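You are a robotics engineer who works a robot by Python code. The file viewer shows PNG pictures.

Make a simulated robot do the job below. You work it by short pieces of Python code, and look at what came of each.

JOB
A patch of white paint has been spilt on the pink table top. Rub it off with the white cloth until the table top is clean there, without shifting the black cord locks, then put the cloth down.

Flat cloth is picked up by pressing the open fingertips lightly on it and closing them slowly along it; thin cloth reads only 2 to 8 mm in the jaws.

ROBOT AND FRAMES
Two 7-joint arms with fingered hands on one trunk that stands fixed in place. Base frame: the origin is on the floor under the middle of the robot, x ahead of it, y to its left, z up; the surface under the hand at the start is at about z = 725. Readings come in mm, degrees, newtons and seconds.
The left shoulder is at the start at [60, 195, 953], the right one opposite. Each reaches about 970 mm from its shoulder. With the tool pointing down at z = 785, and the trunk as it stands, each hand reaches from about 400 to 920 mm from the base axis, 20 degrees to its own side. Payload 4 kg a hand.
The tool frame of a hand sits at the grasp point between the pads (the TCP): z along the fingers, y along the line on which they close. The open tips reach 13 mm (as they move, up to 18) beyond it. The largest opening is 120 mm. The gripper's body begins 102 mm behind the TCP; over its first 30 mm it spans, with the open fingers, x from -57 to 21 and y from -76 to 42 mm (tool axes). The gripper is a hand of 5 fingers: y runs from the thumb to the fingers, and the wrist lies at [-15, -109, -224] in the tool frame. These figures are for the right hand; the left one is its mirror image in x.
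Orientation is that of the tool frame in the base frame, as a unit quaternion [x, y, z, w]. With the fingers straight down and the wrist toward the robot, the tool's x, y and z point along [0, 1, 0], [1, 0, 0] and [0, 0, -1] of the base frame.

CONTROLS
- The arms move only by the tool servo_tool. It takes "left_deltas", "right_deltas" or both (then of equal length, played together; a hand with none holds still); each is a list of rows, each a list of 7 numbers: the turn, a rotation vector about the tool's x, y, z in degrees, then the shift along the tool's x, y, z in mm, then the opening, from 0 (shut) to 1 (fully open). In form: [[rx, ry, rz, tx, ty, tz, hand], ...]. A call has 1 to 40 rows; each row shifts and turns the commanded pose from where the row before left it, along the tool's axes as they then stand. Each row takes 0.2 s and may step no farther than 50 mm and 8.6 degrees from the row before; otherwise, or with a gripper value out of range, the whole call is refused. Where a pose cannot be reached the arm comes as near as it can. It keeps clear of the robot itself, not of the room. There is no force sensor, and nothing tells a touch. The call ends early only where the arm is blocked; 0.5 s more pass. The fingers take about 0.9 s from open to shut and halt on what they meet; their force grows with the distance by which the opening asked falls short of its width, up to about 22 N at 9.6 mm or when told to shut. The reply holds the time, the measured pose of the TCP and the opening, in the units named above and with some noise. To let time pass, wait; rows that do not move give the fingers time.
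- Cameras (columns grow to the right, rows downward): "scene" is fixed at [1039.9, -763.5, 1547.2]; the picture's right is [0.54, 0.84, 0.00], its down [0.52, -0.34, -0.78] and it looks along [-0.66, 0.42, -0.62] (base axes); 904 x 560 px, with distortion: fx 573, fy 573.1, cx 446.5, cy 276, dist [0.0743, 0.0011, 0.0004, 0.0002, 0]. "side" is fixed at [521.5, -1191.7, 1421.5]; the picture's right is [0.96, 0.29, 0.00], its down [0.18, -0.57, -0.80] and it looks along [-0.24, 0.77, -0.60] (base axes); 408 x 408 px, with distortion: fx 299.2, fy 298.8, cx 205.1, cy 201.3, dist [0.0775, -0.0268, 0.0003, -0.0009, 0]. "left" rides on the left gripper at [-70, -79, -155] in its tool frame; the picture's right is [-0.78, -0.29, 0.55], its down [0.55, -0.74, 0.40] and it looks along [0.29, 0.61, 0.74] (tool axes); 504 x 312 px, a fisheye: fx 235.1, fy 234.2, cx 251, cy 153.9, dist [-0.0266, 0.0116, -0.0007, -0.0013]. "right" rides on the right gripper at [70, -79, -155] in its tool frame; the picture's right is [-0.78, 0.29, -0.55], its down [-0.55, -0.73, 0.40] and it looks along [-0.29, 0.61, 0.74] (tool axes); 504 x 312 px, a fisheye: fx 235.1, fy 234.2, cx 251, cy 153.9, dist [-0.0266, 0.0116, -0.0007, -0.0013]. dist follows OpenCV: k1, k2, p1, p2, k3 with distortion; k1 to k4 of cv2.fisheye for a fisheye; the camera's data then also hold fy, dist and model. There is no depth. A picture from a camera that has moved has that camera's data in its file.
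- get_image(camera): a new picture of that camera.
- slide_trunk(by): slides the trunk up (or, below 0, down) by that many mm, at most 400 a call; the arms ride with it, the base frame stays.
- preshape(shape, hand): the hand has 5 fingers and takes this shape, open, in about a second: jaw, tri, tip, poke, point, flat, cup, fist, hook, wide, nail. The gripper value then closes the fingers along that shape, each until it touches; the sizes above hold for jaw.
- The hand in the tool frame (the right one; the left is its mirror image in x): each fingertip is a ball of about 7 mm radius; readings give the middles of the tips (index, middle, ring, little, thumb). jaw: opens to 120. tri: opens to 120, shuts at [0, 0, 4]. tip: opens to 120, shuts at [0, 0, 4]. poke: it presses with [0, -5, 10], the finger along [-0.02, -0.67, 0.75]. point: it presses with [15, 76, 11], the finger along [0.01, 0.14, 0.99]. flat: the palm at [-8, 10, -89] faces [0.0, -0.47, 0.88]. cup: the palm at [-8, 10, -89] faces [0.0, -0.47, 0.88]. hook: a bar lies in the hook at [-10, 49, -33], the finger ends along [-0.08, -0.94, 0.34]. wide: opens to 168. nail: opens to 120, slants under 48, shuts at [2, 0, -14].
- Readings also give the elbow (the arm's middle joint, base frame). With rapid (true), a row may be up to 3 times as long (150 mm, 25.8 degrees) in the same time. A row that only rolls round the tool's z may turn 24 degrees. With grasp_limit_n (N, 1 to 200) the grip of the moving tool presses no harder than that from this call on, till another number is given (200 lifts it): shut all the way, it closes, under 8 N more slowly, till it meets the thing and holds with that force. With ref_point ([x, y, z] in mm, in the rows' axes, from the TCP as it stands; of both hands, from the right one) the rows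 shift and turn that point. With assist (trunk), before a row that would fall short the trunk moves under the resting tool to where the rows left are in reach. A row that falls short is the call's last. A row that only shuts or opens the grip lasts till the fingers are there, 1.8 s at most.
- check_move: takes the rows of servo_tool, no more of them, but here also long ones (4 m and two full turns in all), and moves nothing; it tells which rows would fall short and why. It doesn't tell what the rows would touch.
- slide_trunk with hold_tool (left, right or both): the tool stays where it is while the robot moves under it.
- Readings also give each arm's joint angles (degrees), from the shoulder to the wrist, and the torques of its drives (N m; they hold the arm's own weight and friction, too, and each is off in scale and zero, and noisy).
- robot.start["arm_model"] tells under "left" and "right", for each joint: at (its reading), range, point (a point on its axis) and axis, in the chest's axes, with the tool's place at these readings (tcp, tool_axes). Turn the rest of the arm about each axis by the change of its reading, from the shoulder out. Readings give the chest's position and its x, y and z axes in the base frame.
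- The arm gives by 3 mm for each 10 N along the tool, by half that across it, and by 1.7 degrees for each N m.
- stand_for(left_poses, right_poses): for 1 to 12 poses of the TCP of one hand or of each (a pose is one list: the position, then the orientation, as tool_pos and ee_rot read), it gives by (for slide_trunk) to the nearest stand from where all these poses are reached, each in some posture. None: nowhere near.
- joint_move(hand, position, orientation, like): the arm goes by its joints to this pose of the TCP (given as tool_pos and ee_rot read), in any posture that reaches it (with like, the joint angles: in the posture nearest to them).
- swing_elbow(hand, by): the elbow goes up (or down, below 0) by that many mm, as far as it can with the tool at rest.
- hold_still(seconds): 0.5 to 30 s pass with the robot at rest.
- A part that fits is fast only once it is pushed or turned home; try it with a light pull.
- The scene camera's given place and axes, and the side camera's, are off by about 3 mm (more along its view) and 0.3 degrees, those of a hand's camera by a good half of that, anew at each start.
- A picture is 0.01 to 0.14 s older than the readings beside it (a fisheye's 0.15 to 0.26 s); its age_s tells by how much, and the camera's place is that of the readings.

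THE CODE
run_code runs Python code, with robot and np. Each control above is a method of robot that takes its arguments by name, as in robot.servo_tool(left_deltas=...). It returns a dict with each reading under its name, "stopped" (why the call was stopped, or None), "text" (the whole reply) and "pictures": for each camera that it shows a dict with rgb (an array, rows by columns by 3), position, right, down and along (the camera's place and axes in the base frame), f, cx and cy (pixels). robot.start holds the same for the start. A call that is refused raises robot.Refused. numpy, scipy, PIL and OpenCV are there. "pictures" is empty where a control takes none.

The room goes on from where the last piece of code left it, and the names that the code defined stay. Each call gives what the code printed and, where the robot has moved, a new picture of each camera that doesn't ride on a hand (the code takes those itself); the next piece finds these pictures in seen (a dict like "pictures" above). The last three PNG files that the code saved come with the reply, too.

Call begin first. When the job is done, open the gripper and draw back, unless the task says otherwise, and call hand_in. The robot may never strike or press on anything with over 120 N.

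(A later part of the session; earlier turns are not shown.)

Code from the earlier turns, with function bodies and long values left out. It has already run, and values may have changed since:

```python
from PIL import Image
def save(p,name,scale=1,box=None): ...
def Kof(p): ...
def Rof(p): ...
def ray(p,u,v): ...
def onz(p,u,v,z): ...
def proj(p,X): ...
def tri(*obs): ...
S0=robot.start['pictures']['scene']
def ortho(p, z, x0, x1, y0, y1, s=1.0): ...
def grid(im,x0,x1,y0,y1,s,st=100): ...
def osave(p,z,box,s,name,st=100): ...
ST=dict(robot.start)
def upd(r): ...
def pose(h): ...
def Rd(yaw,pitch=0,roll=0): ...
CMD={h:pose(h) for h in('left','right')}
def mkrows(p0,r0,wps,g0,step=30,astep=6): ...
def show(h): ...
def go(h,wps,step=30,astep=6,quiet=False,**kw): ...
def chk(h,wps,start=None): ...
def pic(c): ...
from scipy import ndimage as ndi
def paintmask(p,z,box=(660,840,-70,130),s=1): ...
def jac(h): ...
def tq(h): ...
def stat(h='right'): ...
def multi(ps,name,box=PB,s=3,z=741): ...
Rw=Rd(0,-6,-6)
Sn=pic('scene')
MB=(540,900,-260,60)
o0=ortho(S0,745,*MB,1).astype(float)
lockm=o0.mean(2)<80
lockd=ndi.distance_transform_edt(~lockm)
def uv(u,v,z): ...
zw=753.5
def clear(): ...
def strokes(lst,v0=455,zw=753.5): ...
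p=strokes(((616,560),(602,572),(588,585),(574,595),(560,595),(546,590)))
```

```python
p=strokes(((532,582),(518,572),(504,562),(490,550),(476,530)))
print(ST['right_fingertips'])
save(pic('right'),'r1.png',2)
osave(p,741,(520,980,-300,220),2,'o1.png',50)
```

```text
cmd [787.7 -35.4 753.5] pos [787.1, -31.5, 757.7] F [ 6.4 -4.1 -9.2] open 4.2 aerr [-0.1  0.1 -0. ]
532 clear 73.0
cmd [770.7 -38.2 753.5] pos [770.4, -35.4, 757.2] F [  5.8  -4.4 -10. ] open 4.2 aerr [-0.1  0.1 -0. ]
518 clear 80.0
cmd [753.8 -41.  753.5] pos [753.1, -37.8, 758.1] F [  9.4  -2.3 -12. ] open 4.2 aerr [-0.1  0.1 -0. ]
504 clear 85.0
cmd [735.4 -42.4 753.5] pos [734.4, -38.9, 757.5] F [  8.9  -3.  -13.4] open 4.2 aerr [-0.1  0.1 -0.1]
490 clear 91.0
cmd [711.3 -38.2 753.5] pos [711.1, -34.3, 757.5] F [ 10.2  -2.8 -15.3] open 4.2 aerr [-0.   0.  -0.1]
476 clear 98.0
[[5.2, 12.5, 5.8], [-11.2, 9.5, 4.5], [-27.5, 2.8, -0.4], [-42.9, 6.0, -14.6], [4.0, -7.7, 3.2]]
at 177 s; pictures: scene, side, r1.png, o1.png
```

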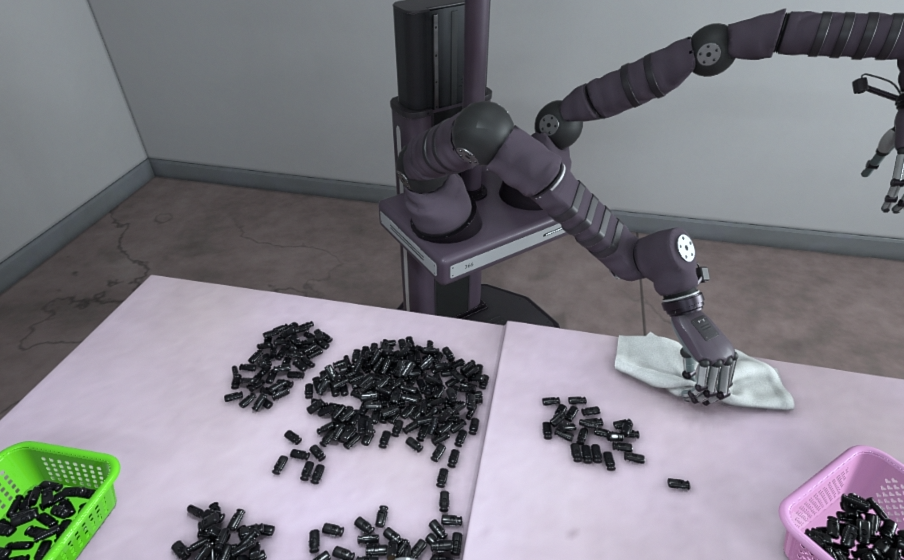

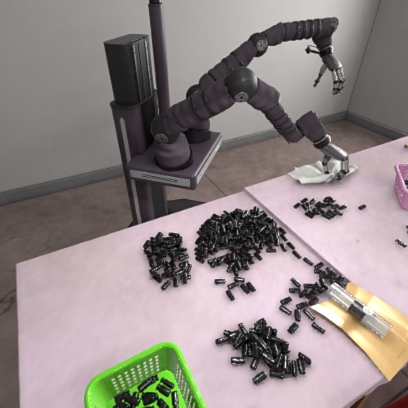

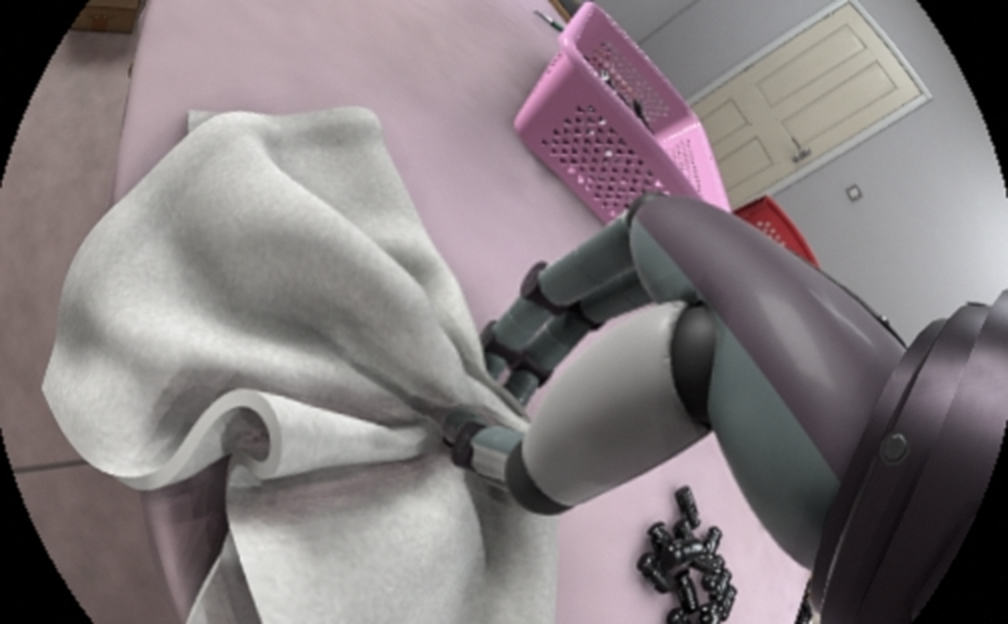

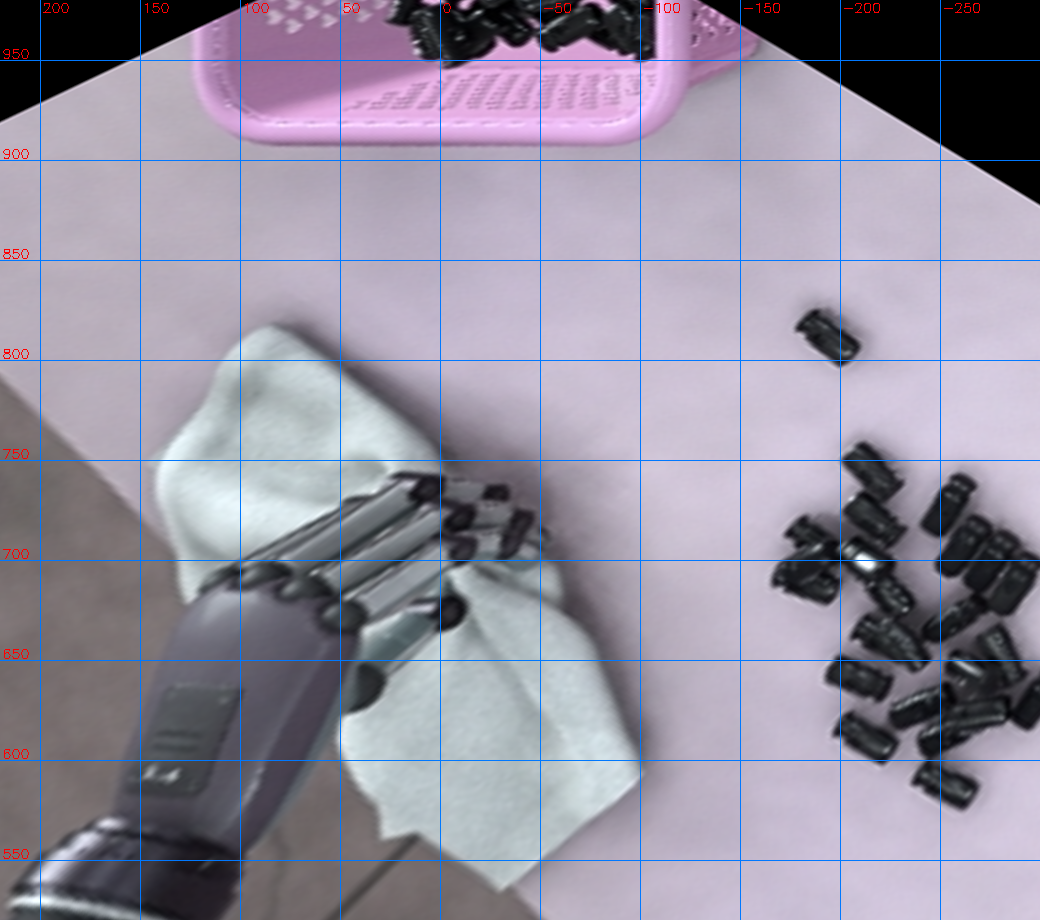

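```python
go('right',[((715,-10,758),None),((725,20,800),Rd(0)),((725,30,1030),Rd(0))],step=16,astep=3)
print(ST['right_fingertips'])
save(pic('scene'),'s.png',2,(500,100,904,530))
if ST['right_opening']>2:
    go('right',[((560,-260,1050),Rd(-10))],step=22,astep=3)
    go('left',[((660,250,950),Rd(-20)),((700,110,930),Rd(0))],step=35)
    Sn=pic('scene');Ln=pic('left')
    save(Ln,'l1.png',2)
    multi([S0,Sn,Ln],'m.png',box=(620,880,-100,170),s=2.3)
```

```text
right t 181.6 pos [ 724.5   31.1 1028.7] err [-0.5  1.1 -1.3] aerr [ 0.  -0.3 -0.1] open 4.0 stop None
[[5.2, 12.5, 5.8], [-11.2, 9.5, 4.5], [-27.5, 2.8, -0.4], [-42.9, 6.0, -14.6], [4.0, -7.7, 3.2]]
right t 186.6 pos [ 558.1 -257.8 1047.3] err [-1.9  2.2 -2.7] aerr [-0.1  0.1  0.3] open 0.8 stop None
left t 190.2 pos [697.4 112.7 931.5] err [-2.6  2.7  1.5] aerr [0.  0.3 0.2] open 119.6 stop None
at 191 s; pictures: scene, side, s.png, l1.png, m.png
```

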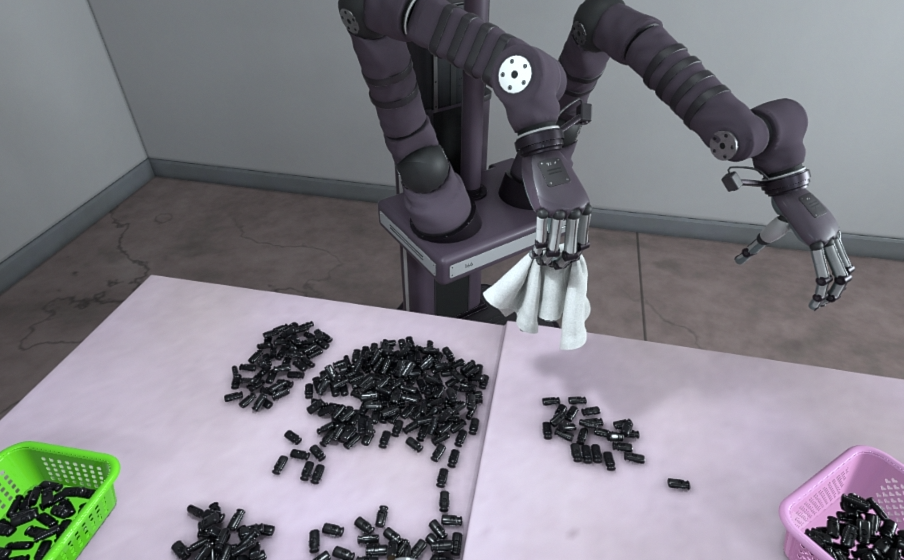

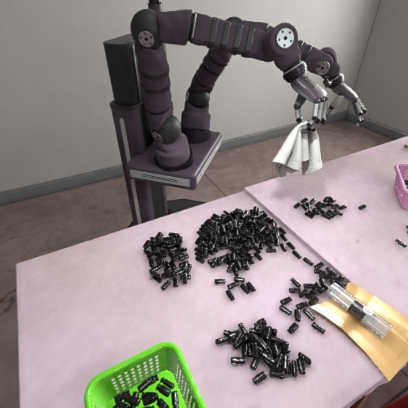

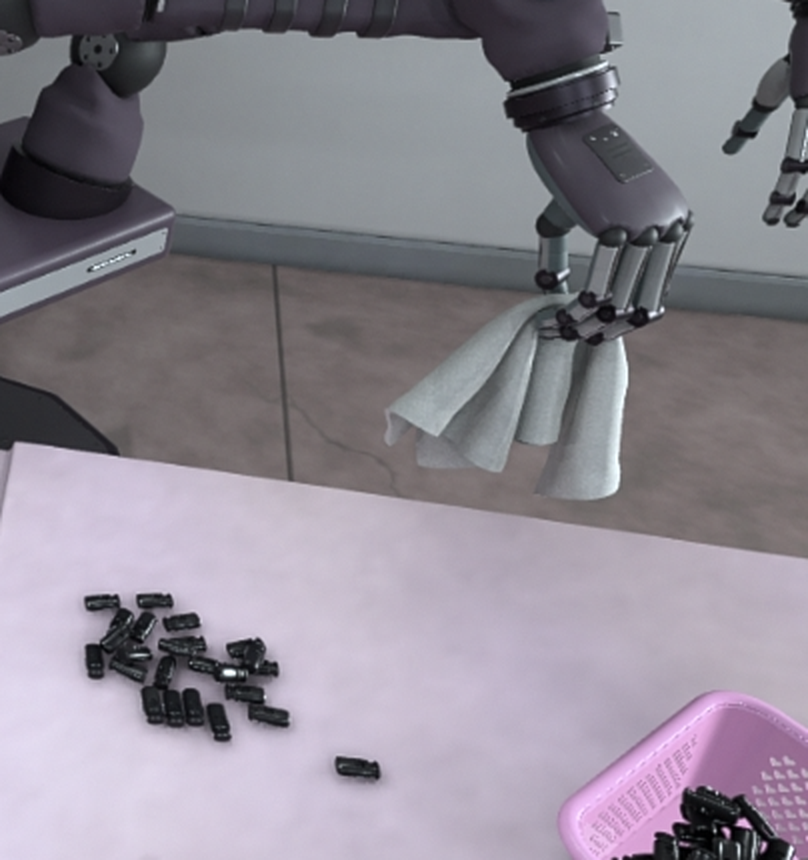

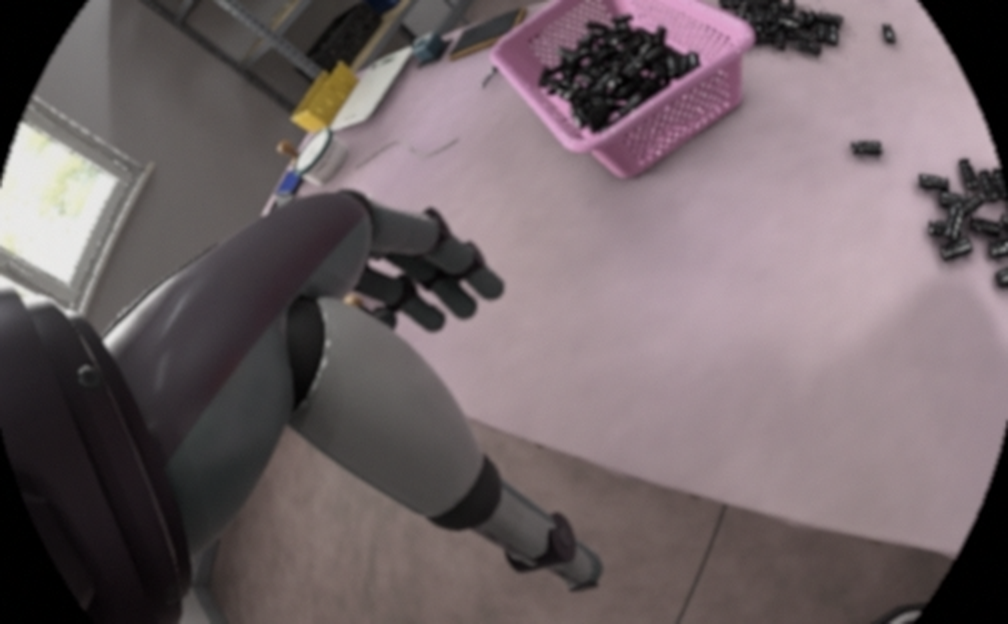

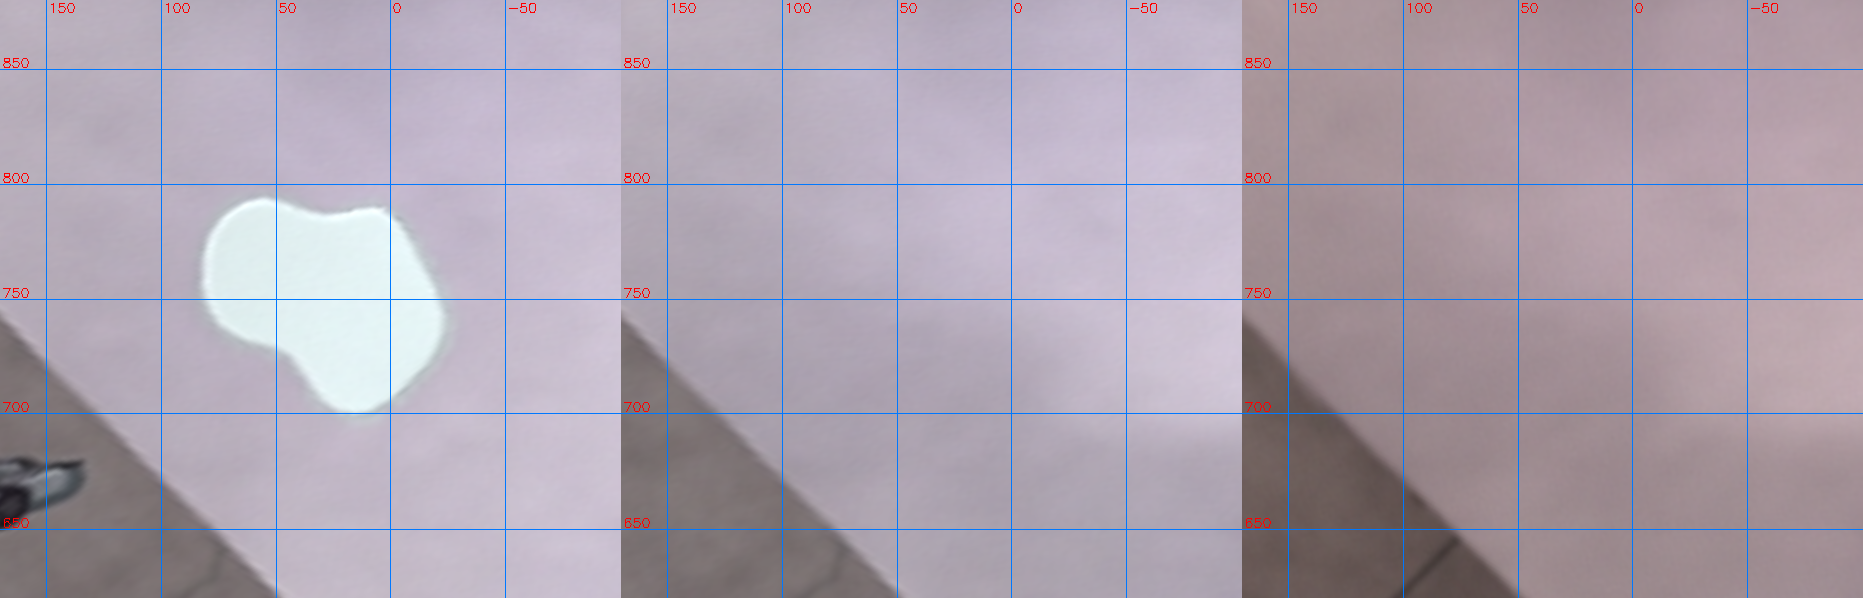

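```python
print(ST['right_fingertips'],ST['right_opening'])
Rn=pic('right');save(Rn,'r1.png',2)
save(Sn,'s.png',5,(470,200,620,360))
def hp(p,box=(620,880,-100,170),s=2.3,z=741):
    o=ortho(p,z,*box,s).astype(float);g=o[...,1]
    a=ndi.gaussian_filter(g,1.5)-ndi.gaussian_filter(g,20)
    return np.clip(128+a*14,0,255).astype(np.uint8)
Image.fromarray(np.concatenate([hp(S0),hp(Sn),hp(Ln)],1)).save('m.png')
```

```text
[[7.6, 11.0, 6.0], [-10.9, 6.2, 5.5], [-27.7, 0.8, 1.0], [-43.1, 2.9, -14.8], [5.2, -9.2, 2.7]] 0.3
at 191 s; pictures: r1.png, s.png, m.png
```

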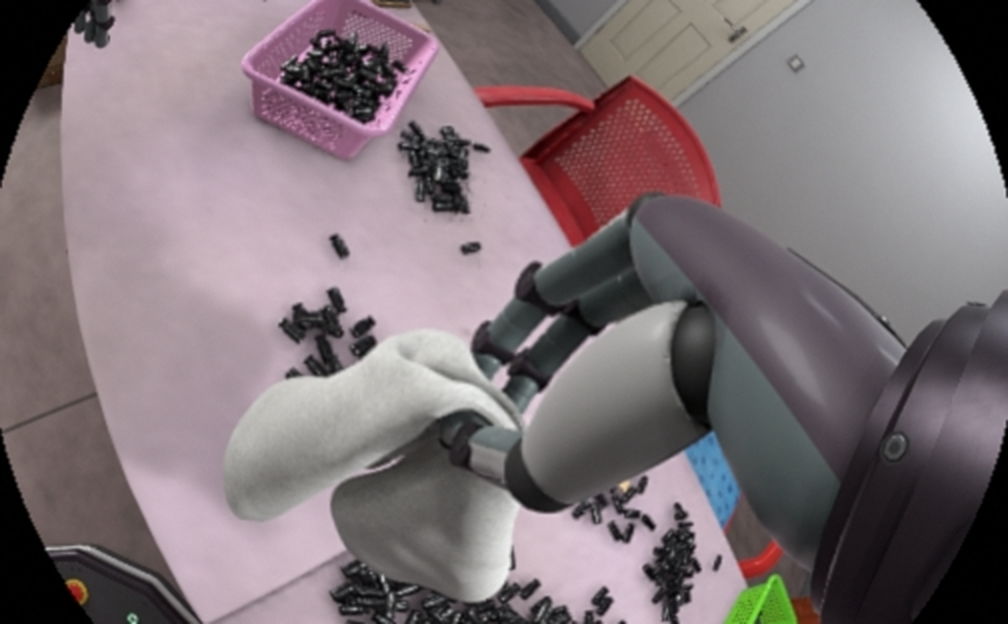

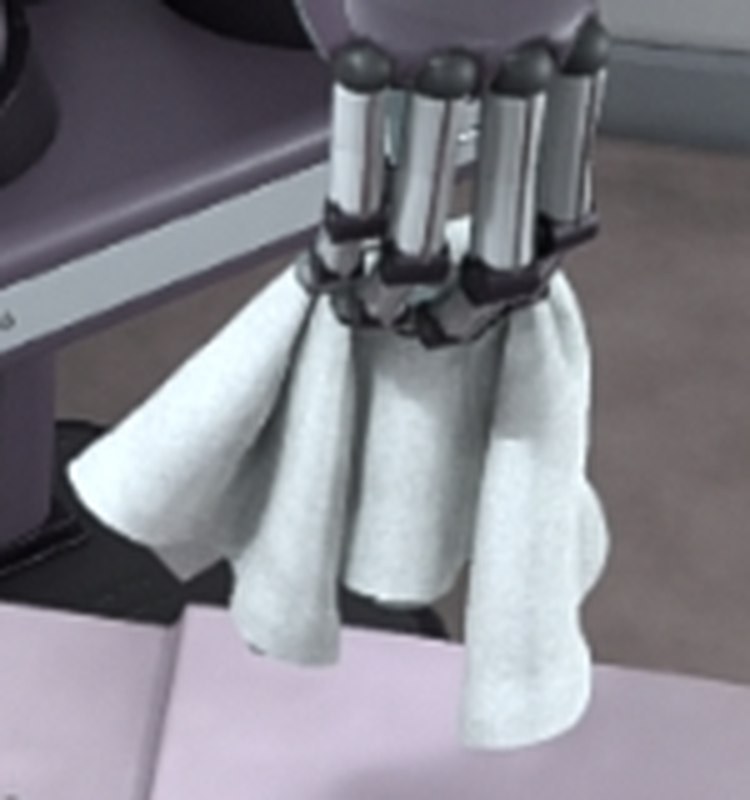

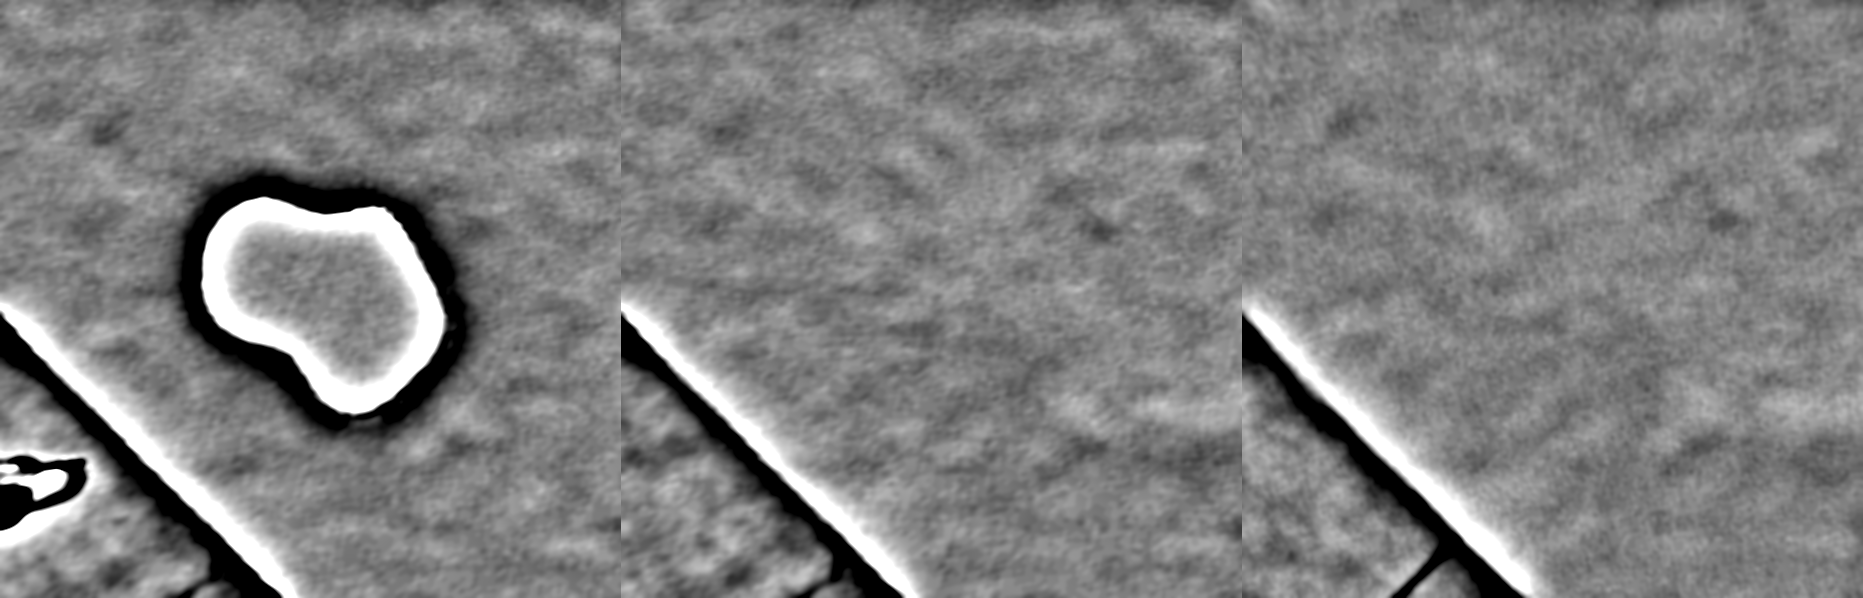

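```python
go('right',[((380,-540,1050),Rd(-25)),((20,-790,1030),Rd(-47))],step=25,astep=4)
print(ST['right_fingertips'])
go('right',[((10,-780,930),Rd(-47)),((40,-812,860),Rd(-47))],step=14)
Sn=pic('scene');Dn=pic('side')
save(pic('right'),'r1.png',2)
save(Dn,'d.png',4,(0,170,240,408))
```

```text
right t 198.6 pos [  17.2 -783.5 1026.4] err [-2.8  6.5 -3.6] aerr [-0.1 -0.3  0.5] open 0.3 stop None
[[7.6, 11.0, 6.0], [-11.2, 8.7, 4.8], [-27.7, 0.8, 1.0], [-43.1, 2.9, -14.8], [3.5, -8.6, 4.0]]
right t 202.3 pos [  36.1 -805.6  857.4] err [-3.9  6.4 -2.6] aerr [-0.  -0.3  0.5] open 0.3 stop None
at 203 s; pictures: scene, side, r1.png, d.png
```

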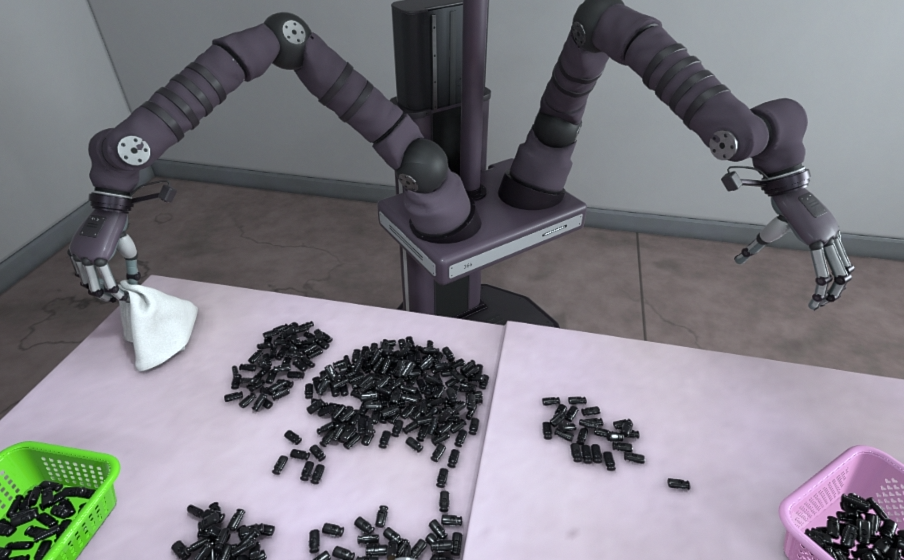

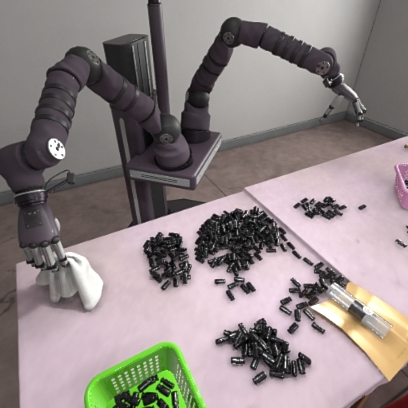

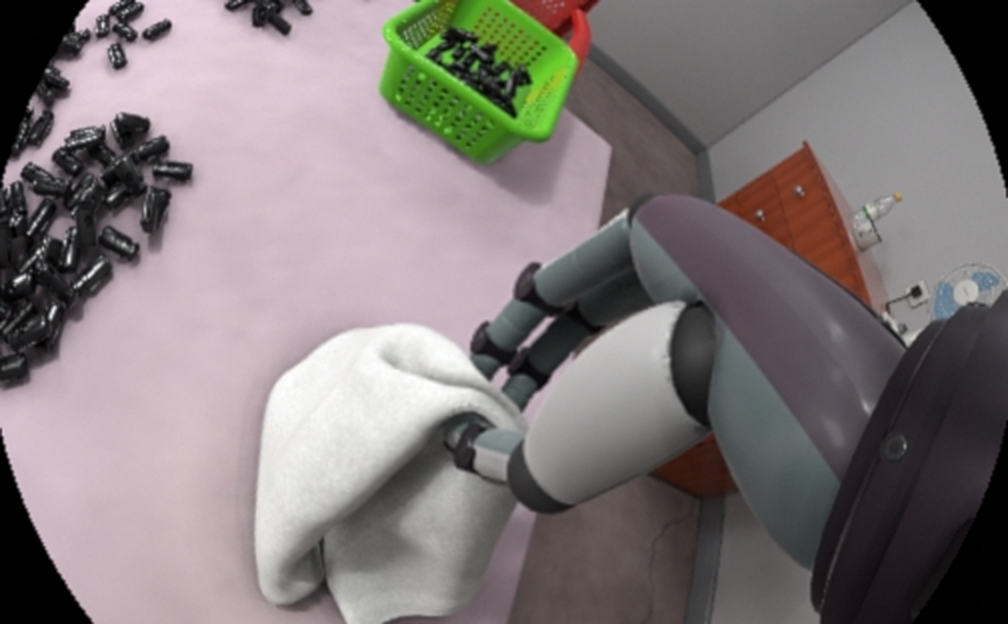

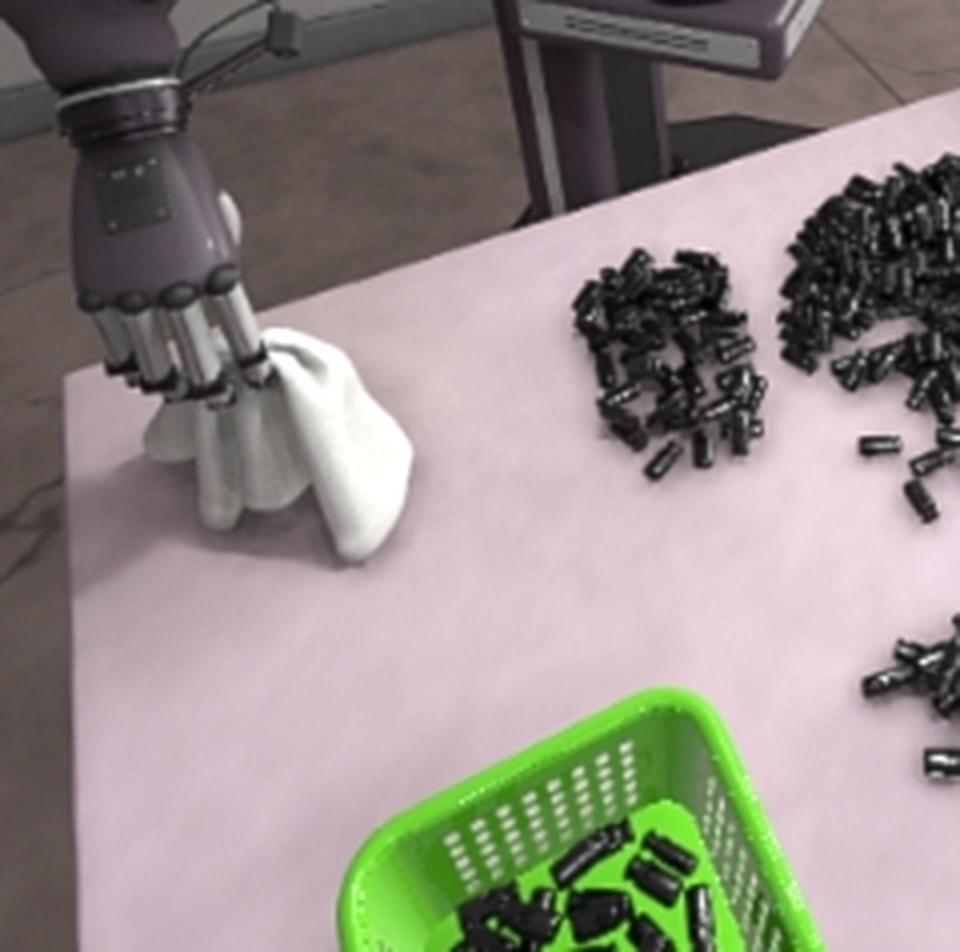

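```python
go('right',[((95,-858,800),Rd(-47)),((118,-878,768),Rd(-47))],step=10)
save(pic('side'),'d0.png',4,(0,170,240,408))
go('right',[((118,-878,768),None,0.65,8),((118,-878,768),None,0.65,2)],quiet=True)
go('right',[((122,-882,850),None,0.65)],step=10)
save(pic('right'),'r1.png',2)
save(pic('side'),'d.png',4,(0,170,240,408))
```

```text
right t 206.3 pos [ 113.9 -874.5  766.5] err [-4.1  3.5 -1.5] aerr [-0.  -0.3  0.5] open 0.3 stop None
right t 212.8 pos [ 118.  -875.9  849.7] err [-4.   6.1 -0.3] aerr [ 0.  -0.4  0.5] open 78.8 stop None
at 213 s; pictures: scene, side, d0.png, r1.png, d.png
```

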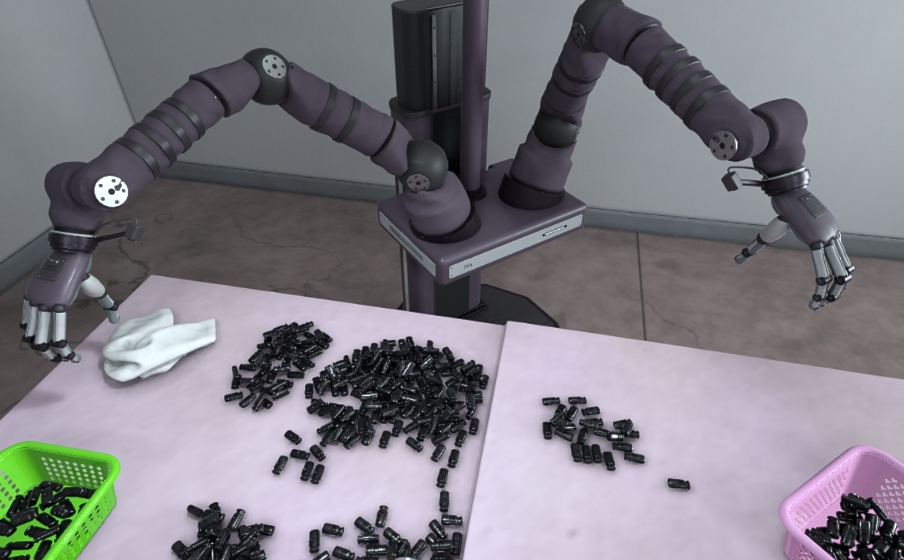

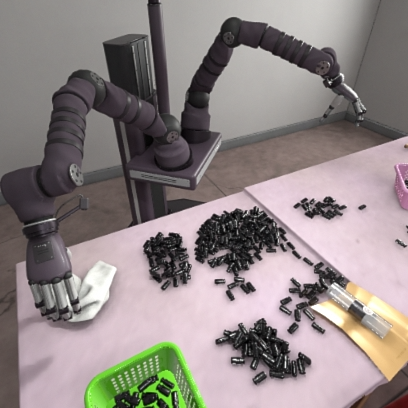

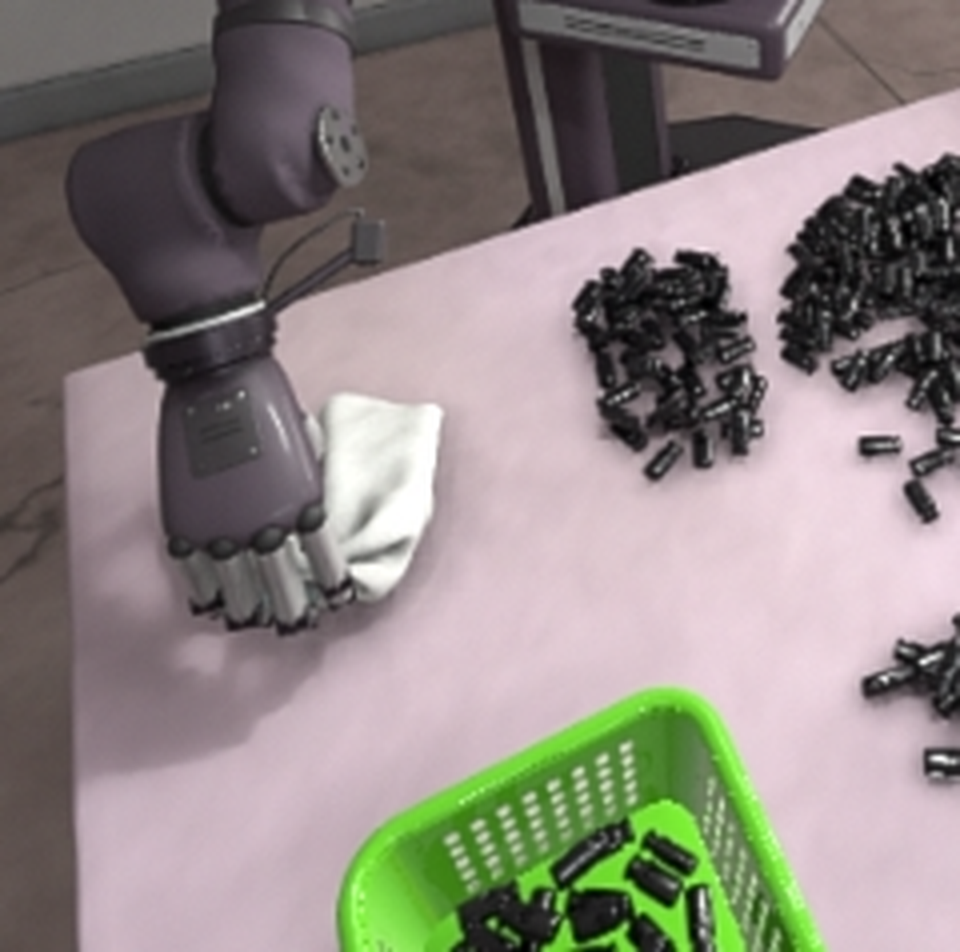

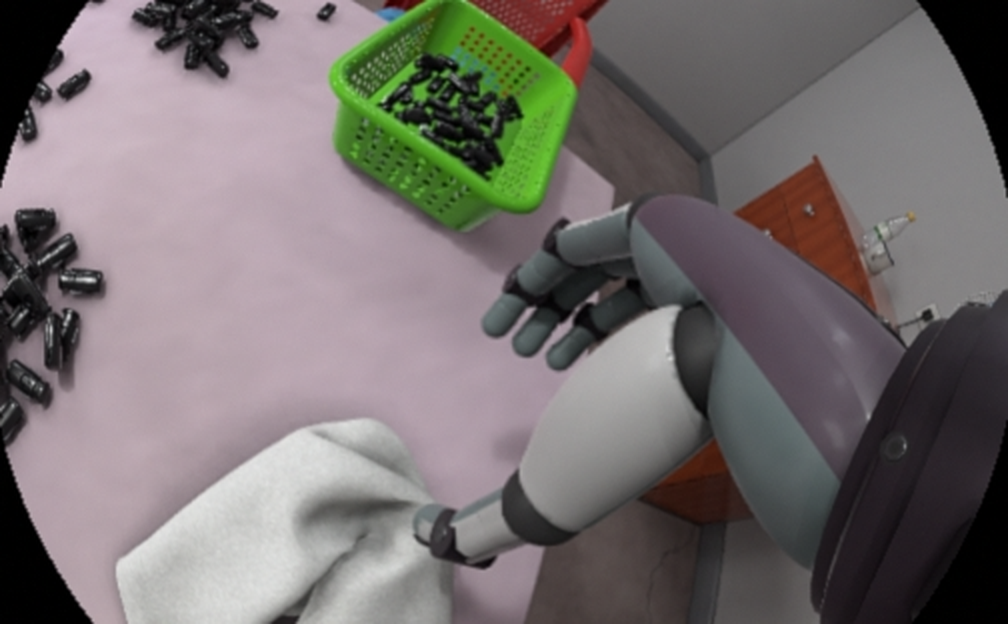

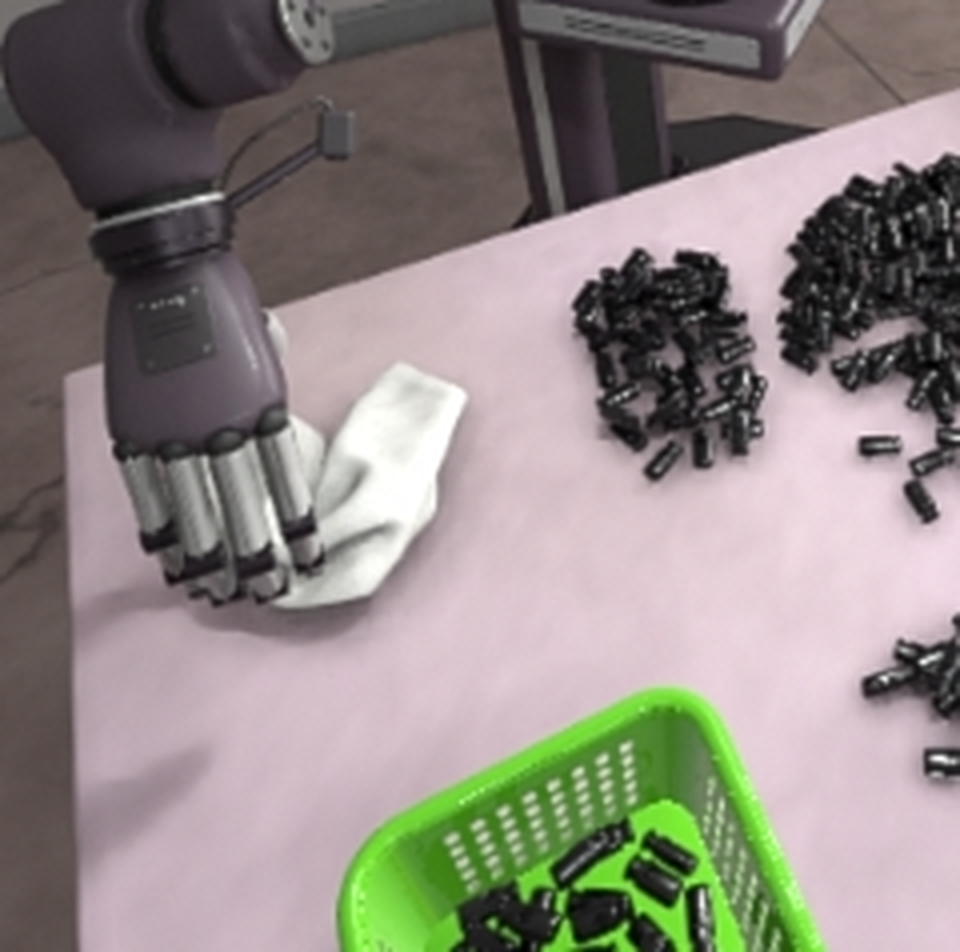

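```python
go('right',[((122,-870,950),None,1.0),((400,-520,950),Rd(0))],step=35)
go('left',[((590,330,950),Rd(-20))],step=35)
go('right',[((740,-70,860),Rd(0))],step=35)
Rn=pic('right');save(Rn,'r1.png',2)
go('right',[((560,-300,950),Rd(0)),((403,-515,930),Rd(0))],step=35)
upd(robot.hold_still(seconds=2))
Sn=pic('scene');Dn=pic('side')
box=(620,900,-100,190)
Image.fromarray(np.concatenate([hp(S0,box,2),hp(Sn,box,2),hp(Rn,box,2)],1)).save('m.png')
a=np.asarray(S0['rgb']).astype(float).mean(2);b=np.asarray(Sn['rgb']).astype(float).mean(2)
d=np.clip(128+(b-a)*2,0,255).astype(np.uint8)[260:]
Image.fromarray(d).resize((1808,600),Image.LANCZOS).save('diff.png')
```

```text
right t 216.6 pos [ 397.4 -516.8  946.9] err [-2.6  3.2 -3.1] aerr [-0.   0.2  0.3] open 120.0 stop None
left t 218.8 pos [588.4 331.1 952.4] err [-1.6  1.1  2.4] aerr [-0.3  0.1 -0. ] open 119.6 stop None
right t 223.2 pos [739.7 -66.5 858.2] err [-0.3  3.5 -1.8] aerr [-0.2 -0.2  0.3] open 120.0 stop None
right t 227.2 pos [ 402.2 -511.3  929.9] err [-0.8  3.7 -0.1] aerr [-0.2 -0.1  0.3] open 120.0 stop None
at 229 s; pictures: scene, side, r1.png, m.png, diff.png
```

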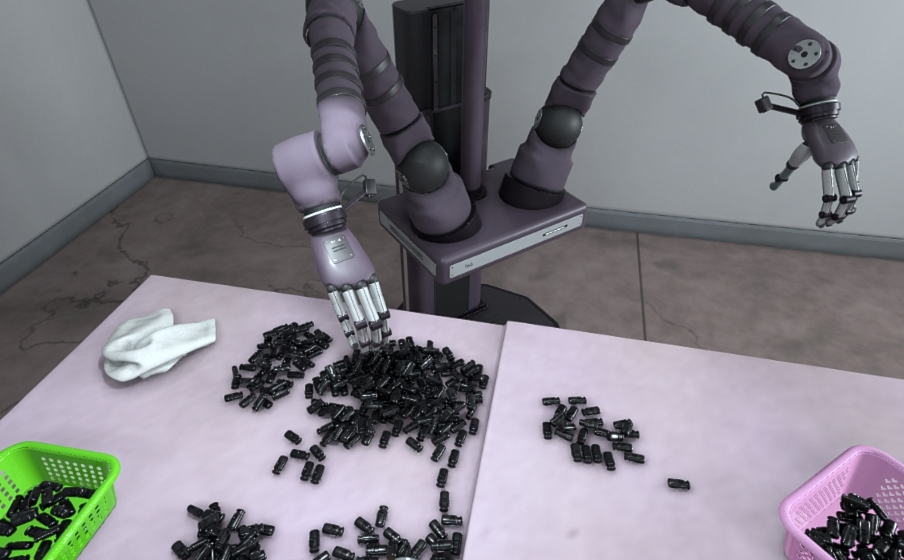

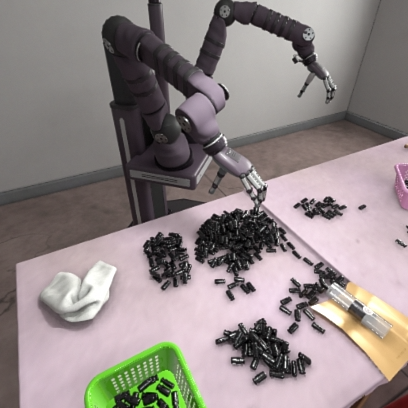

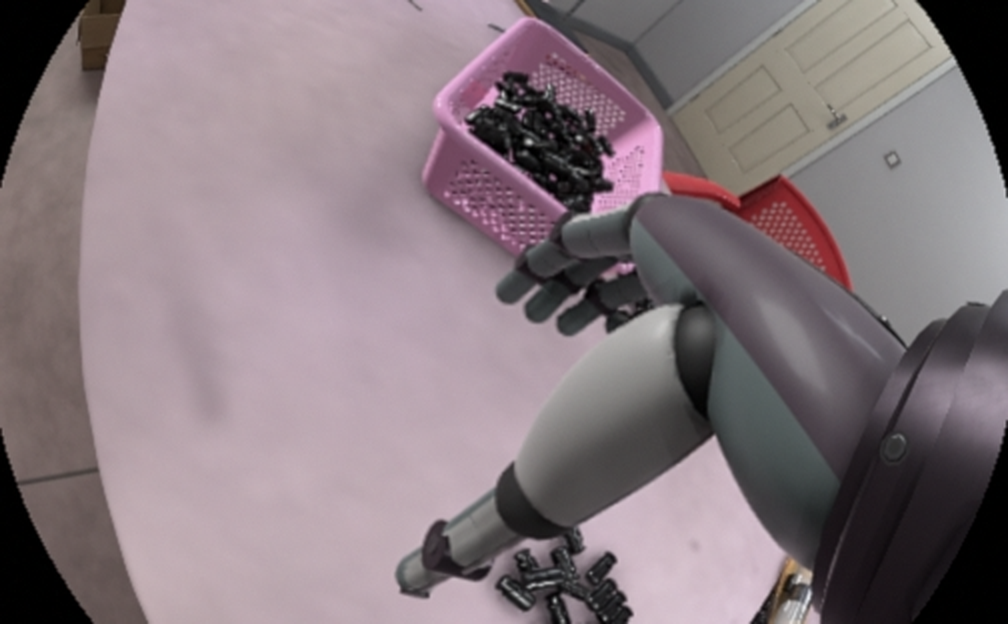

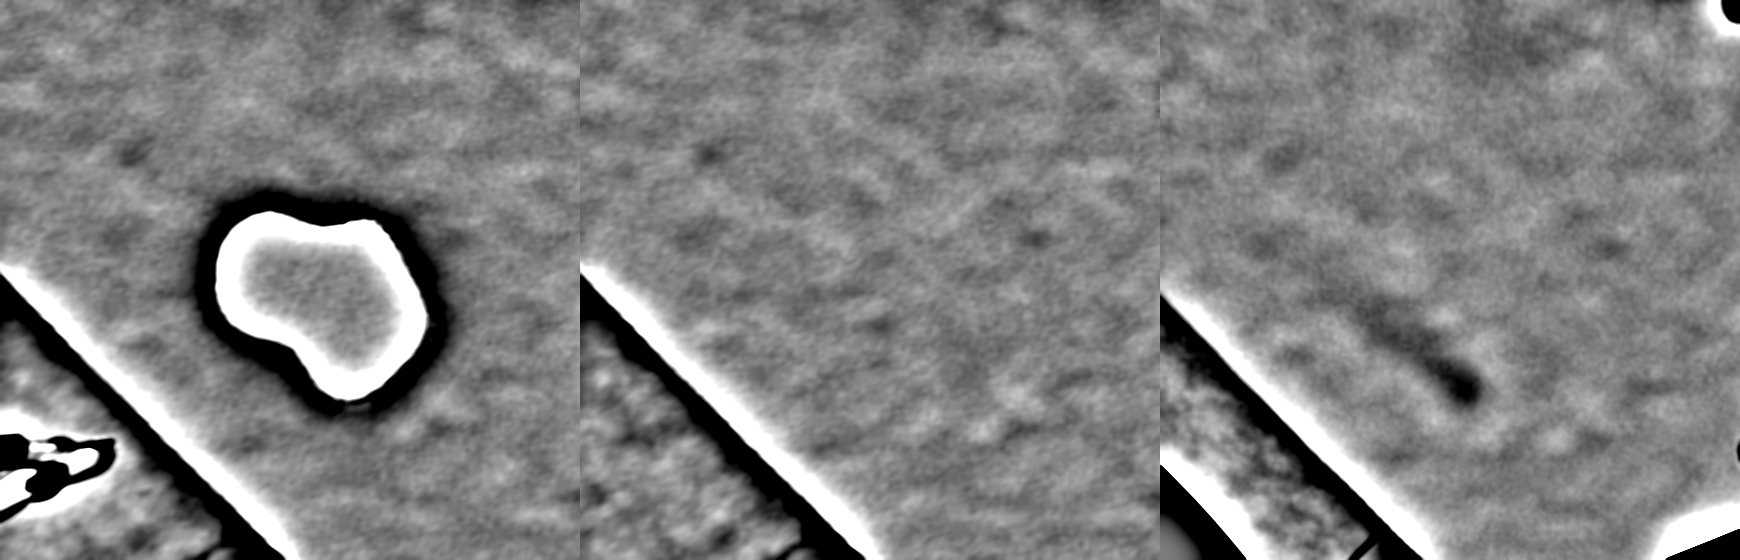

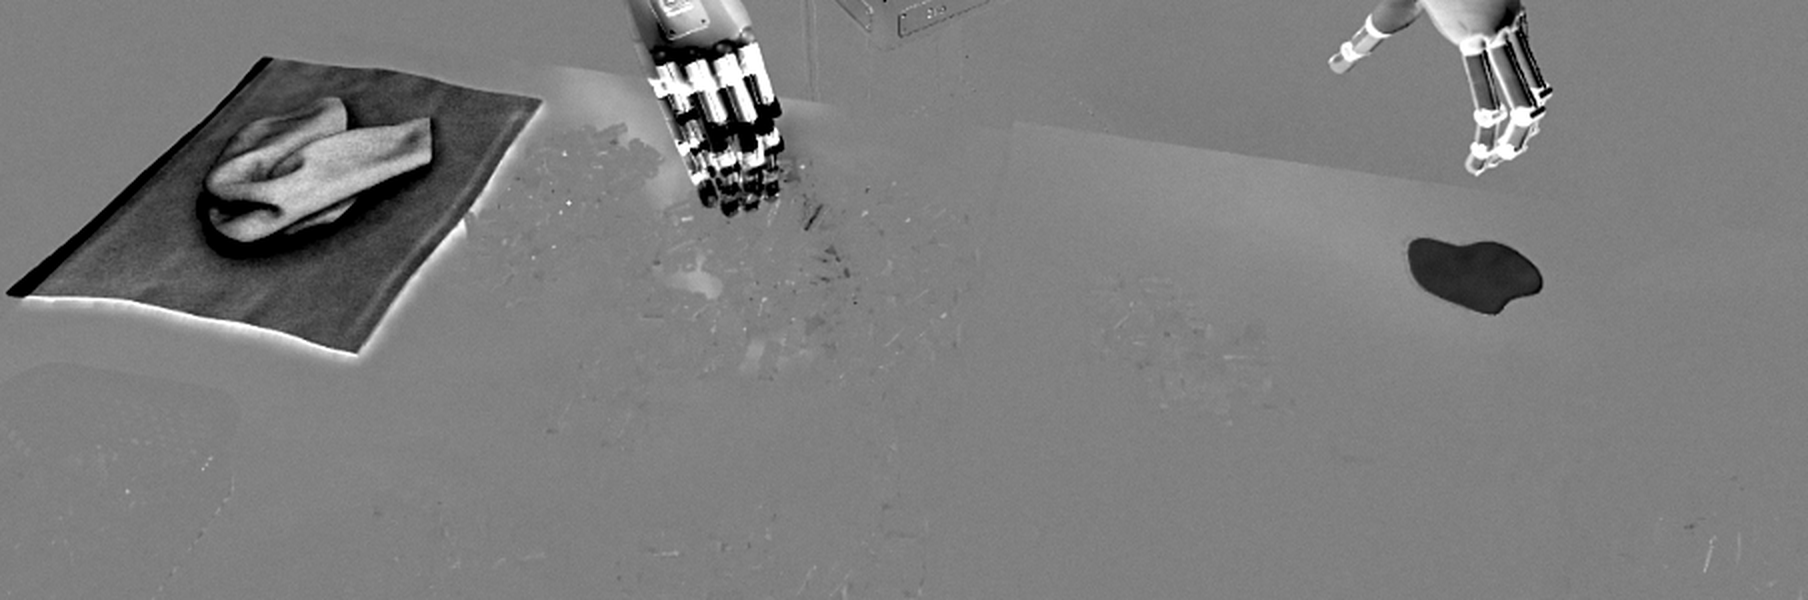

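Request:
hand_in()

```text
Handed in.
```

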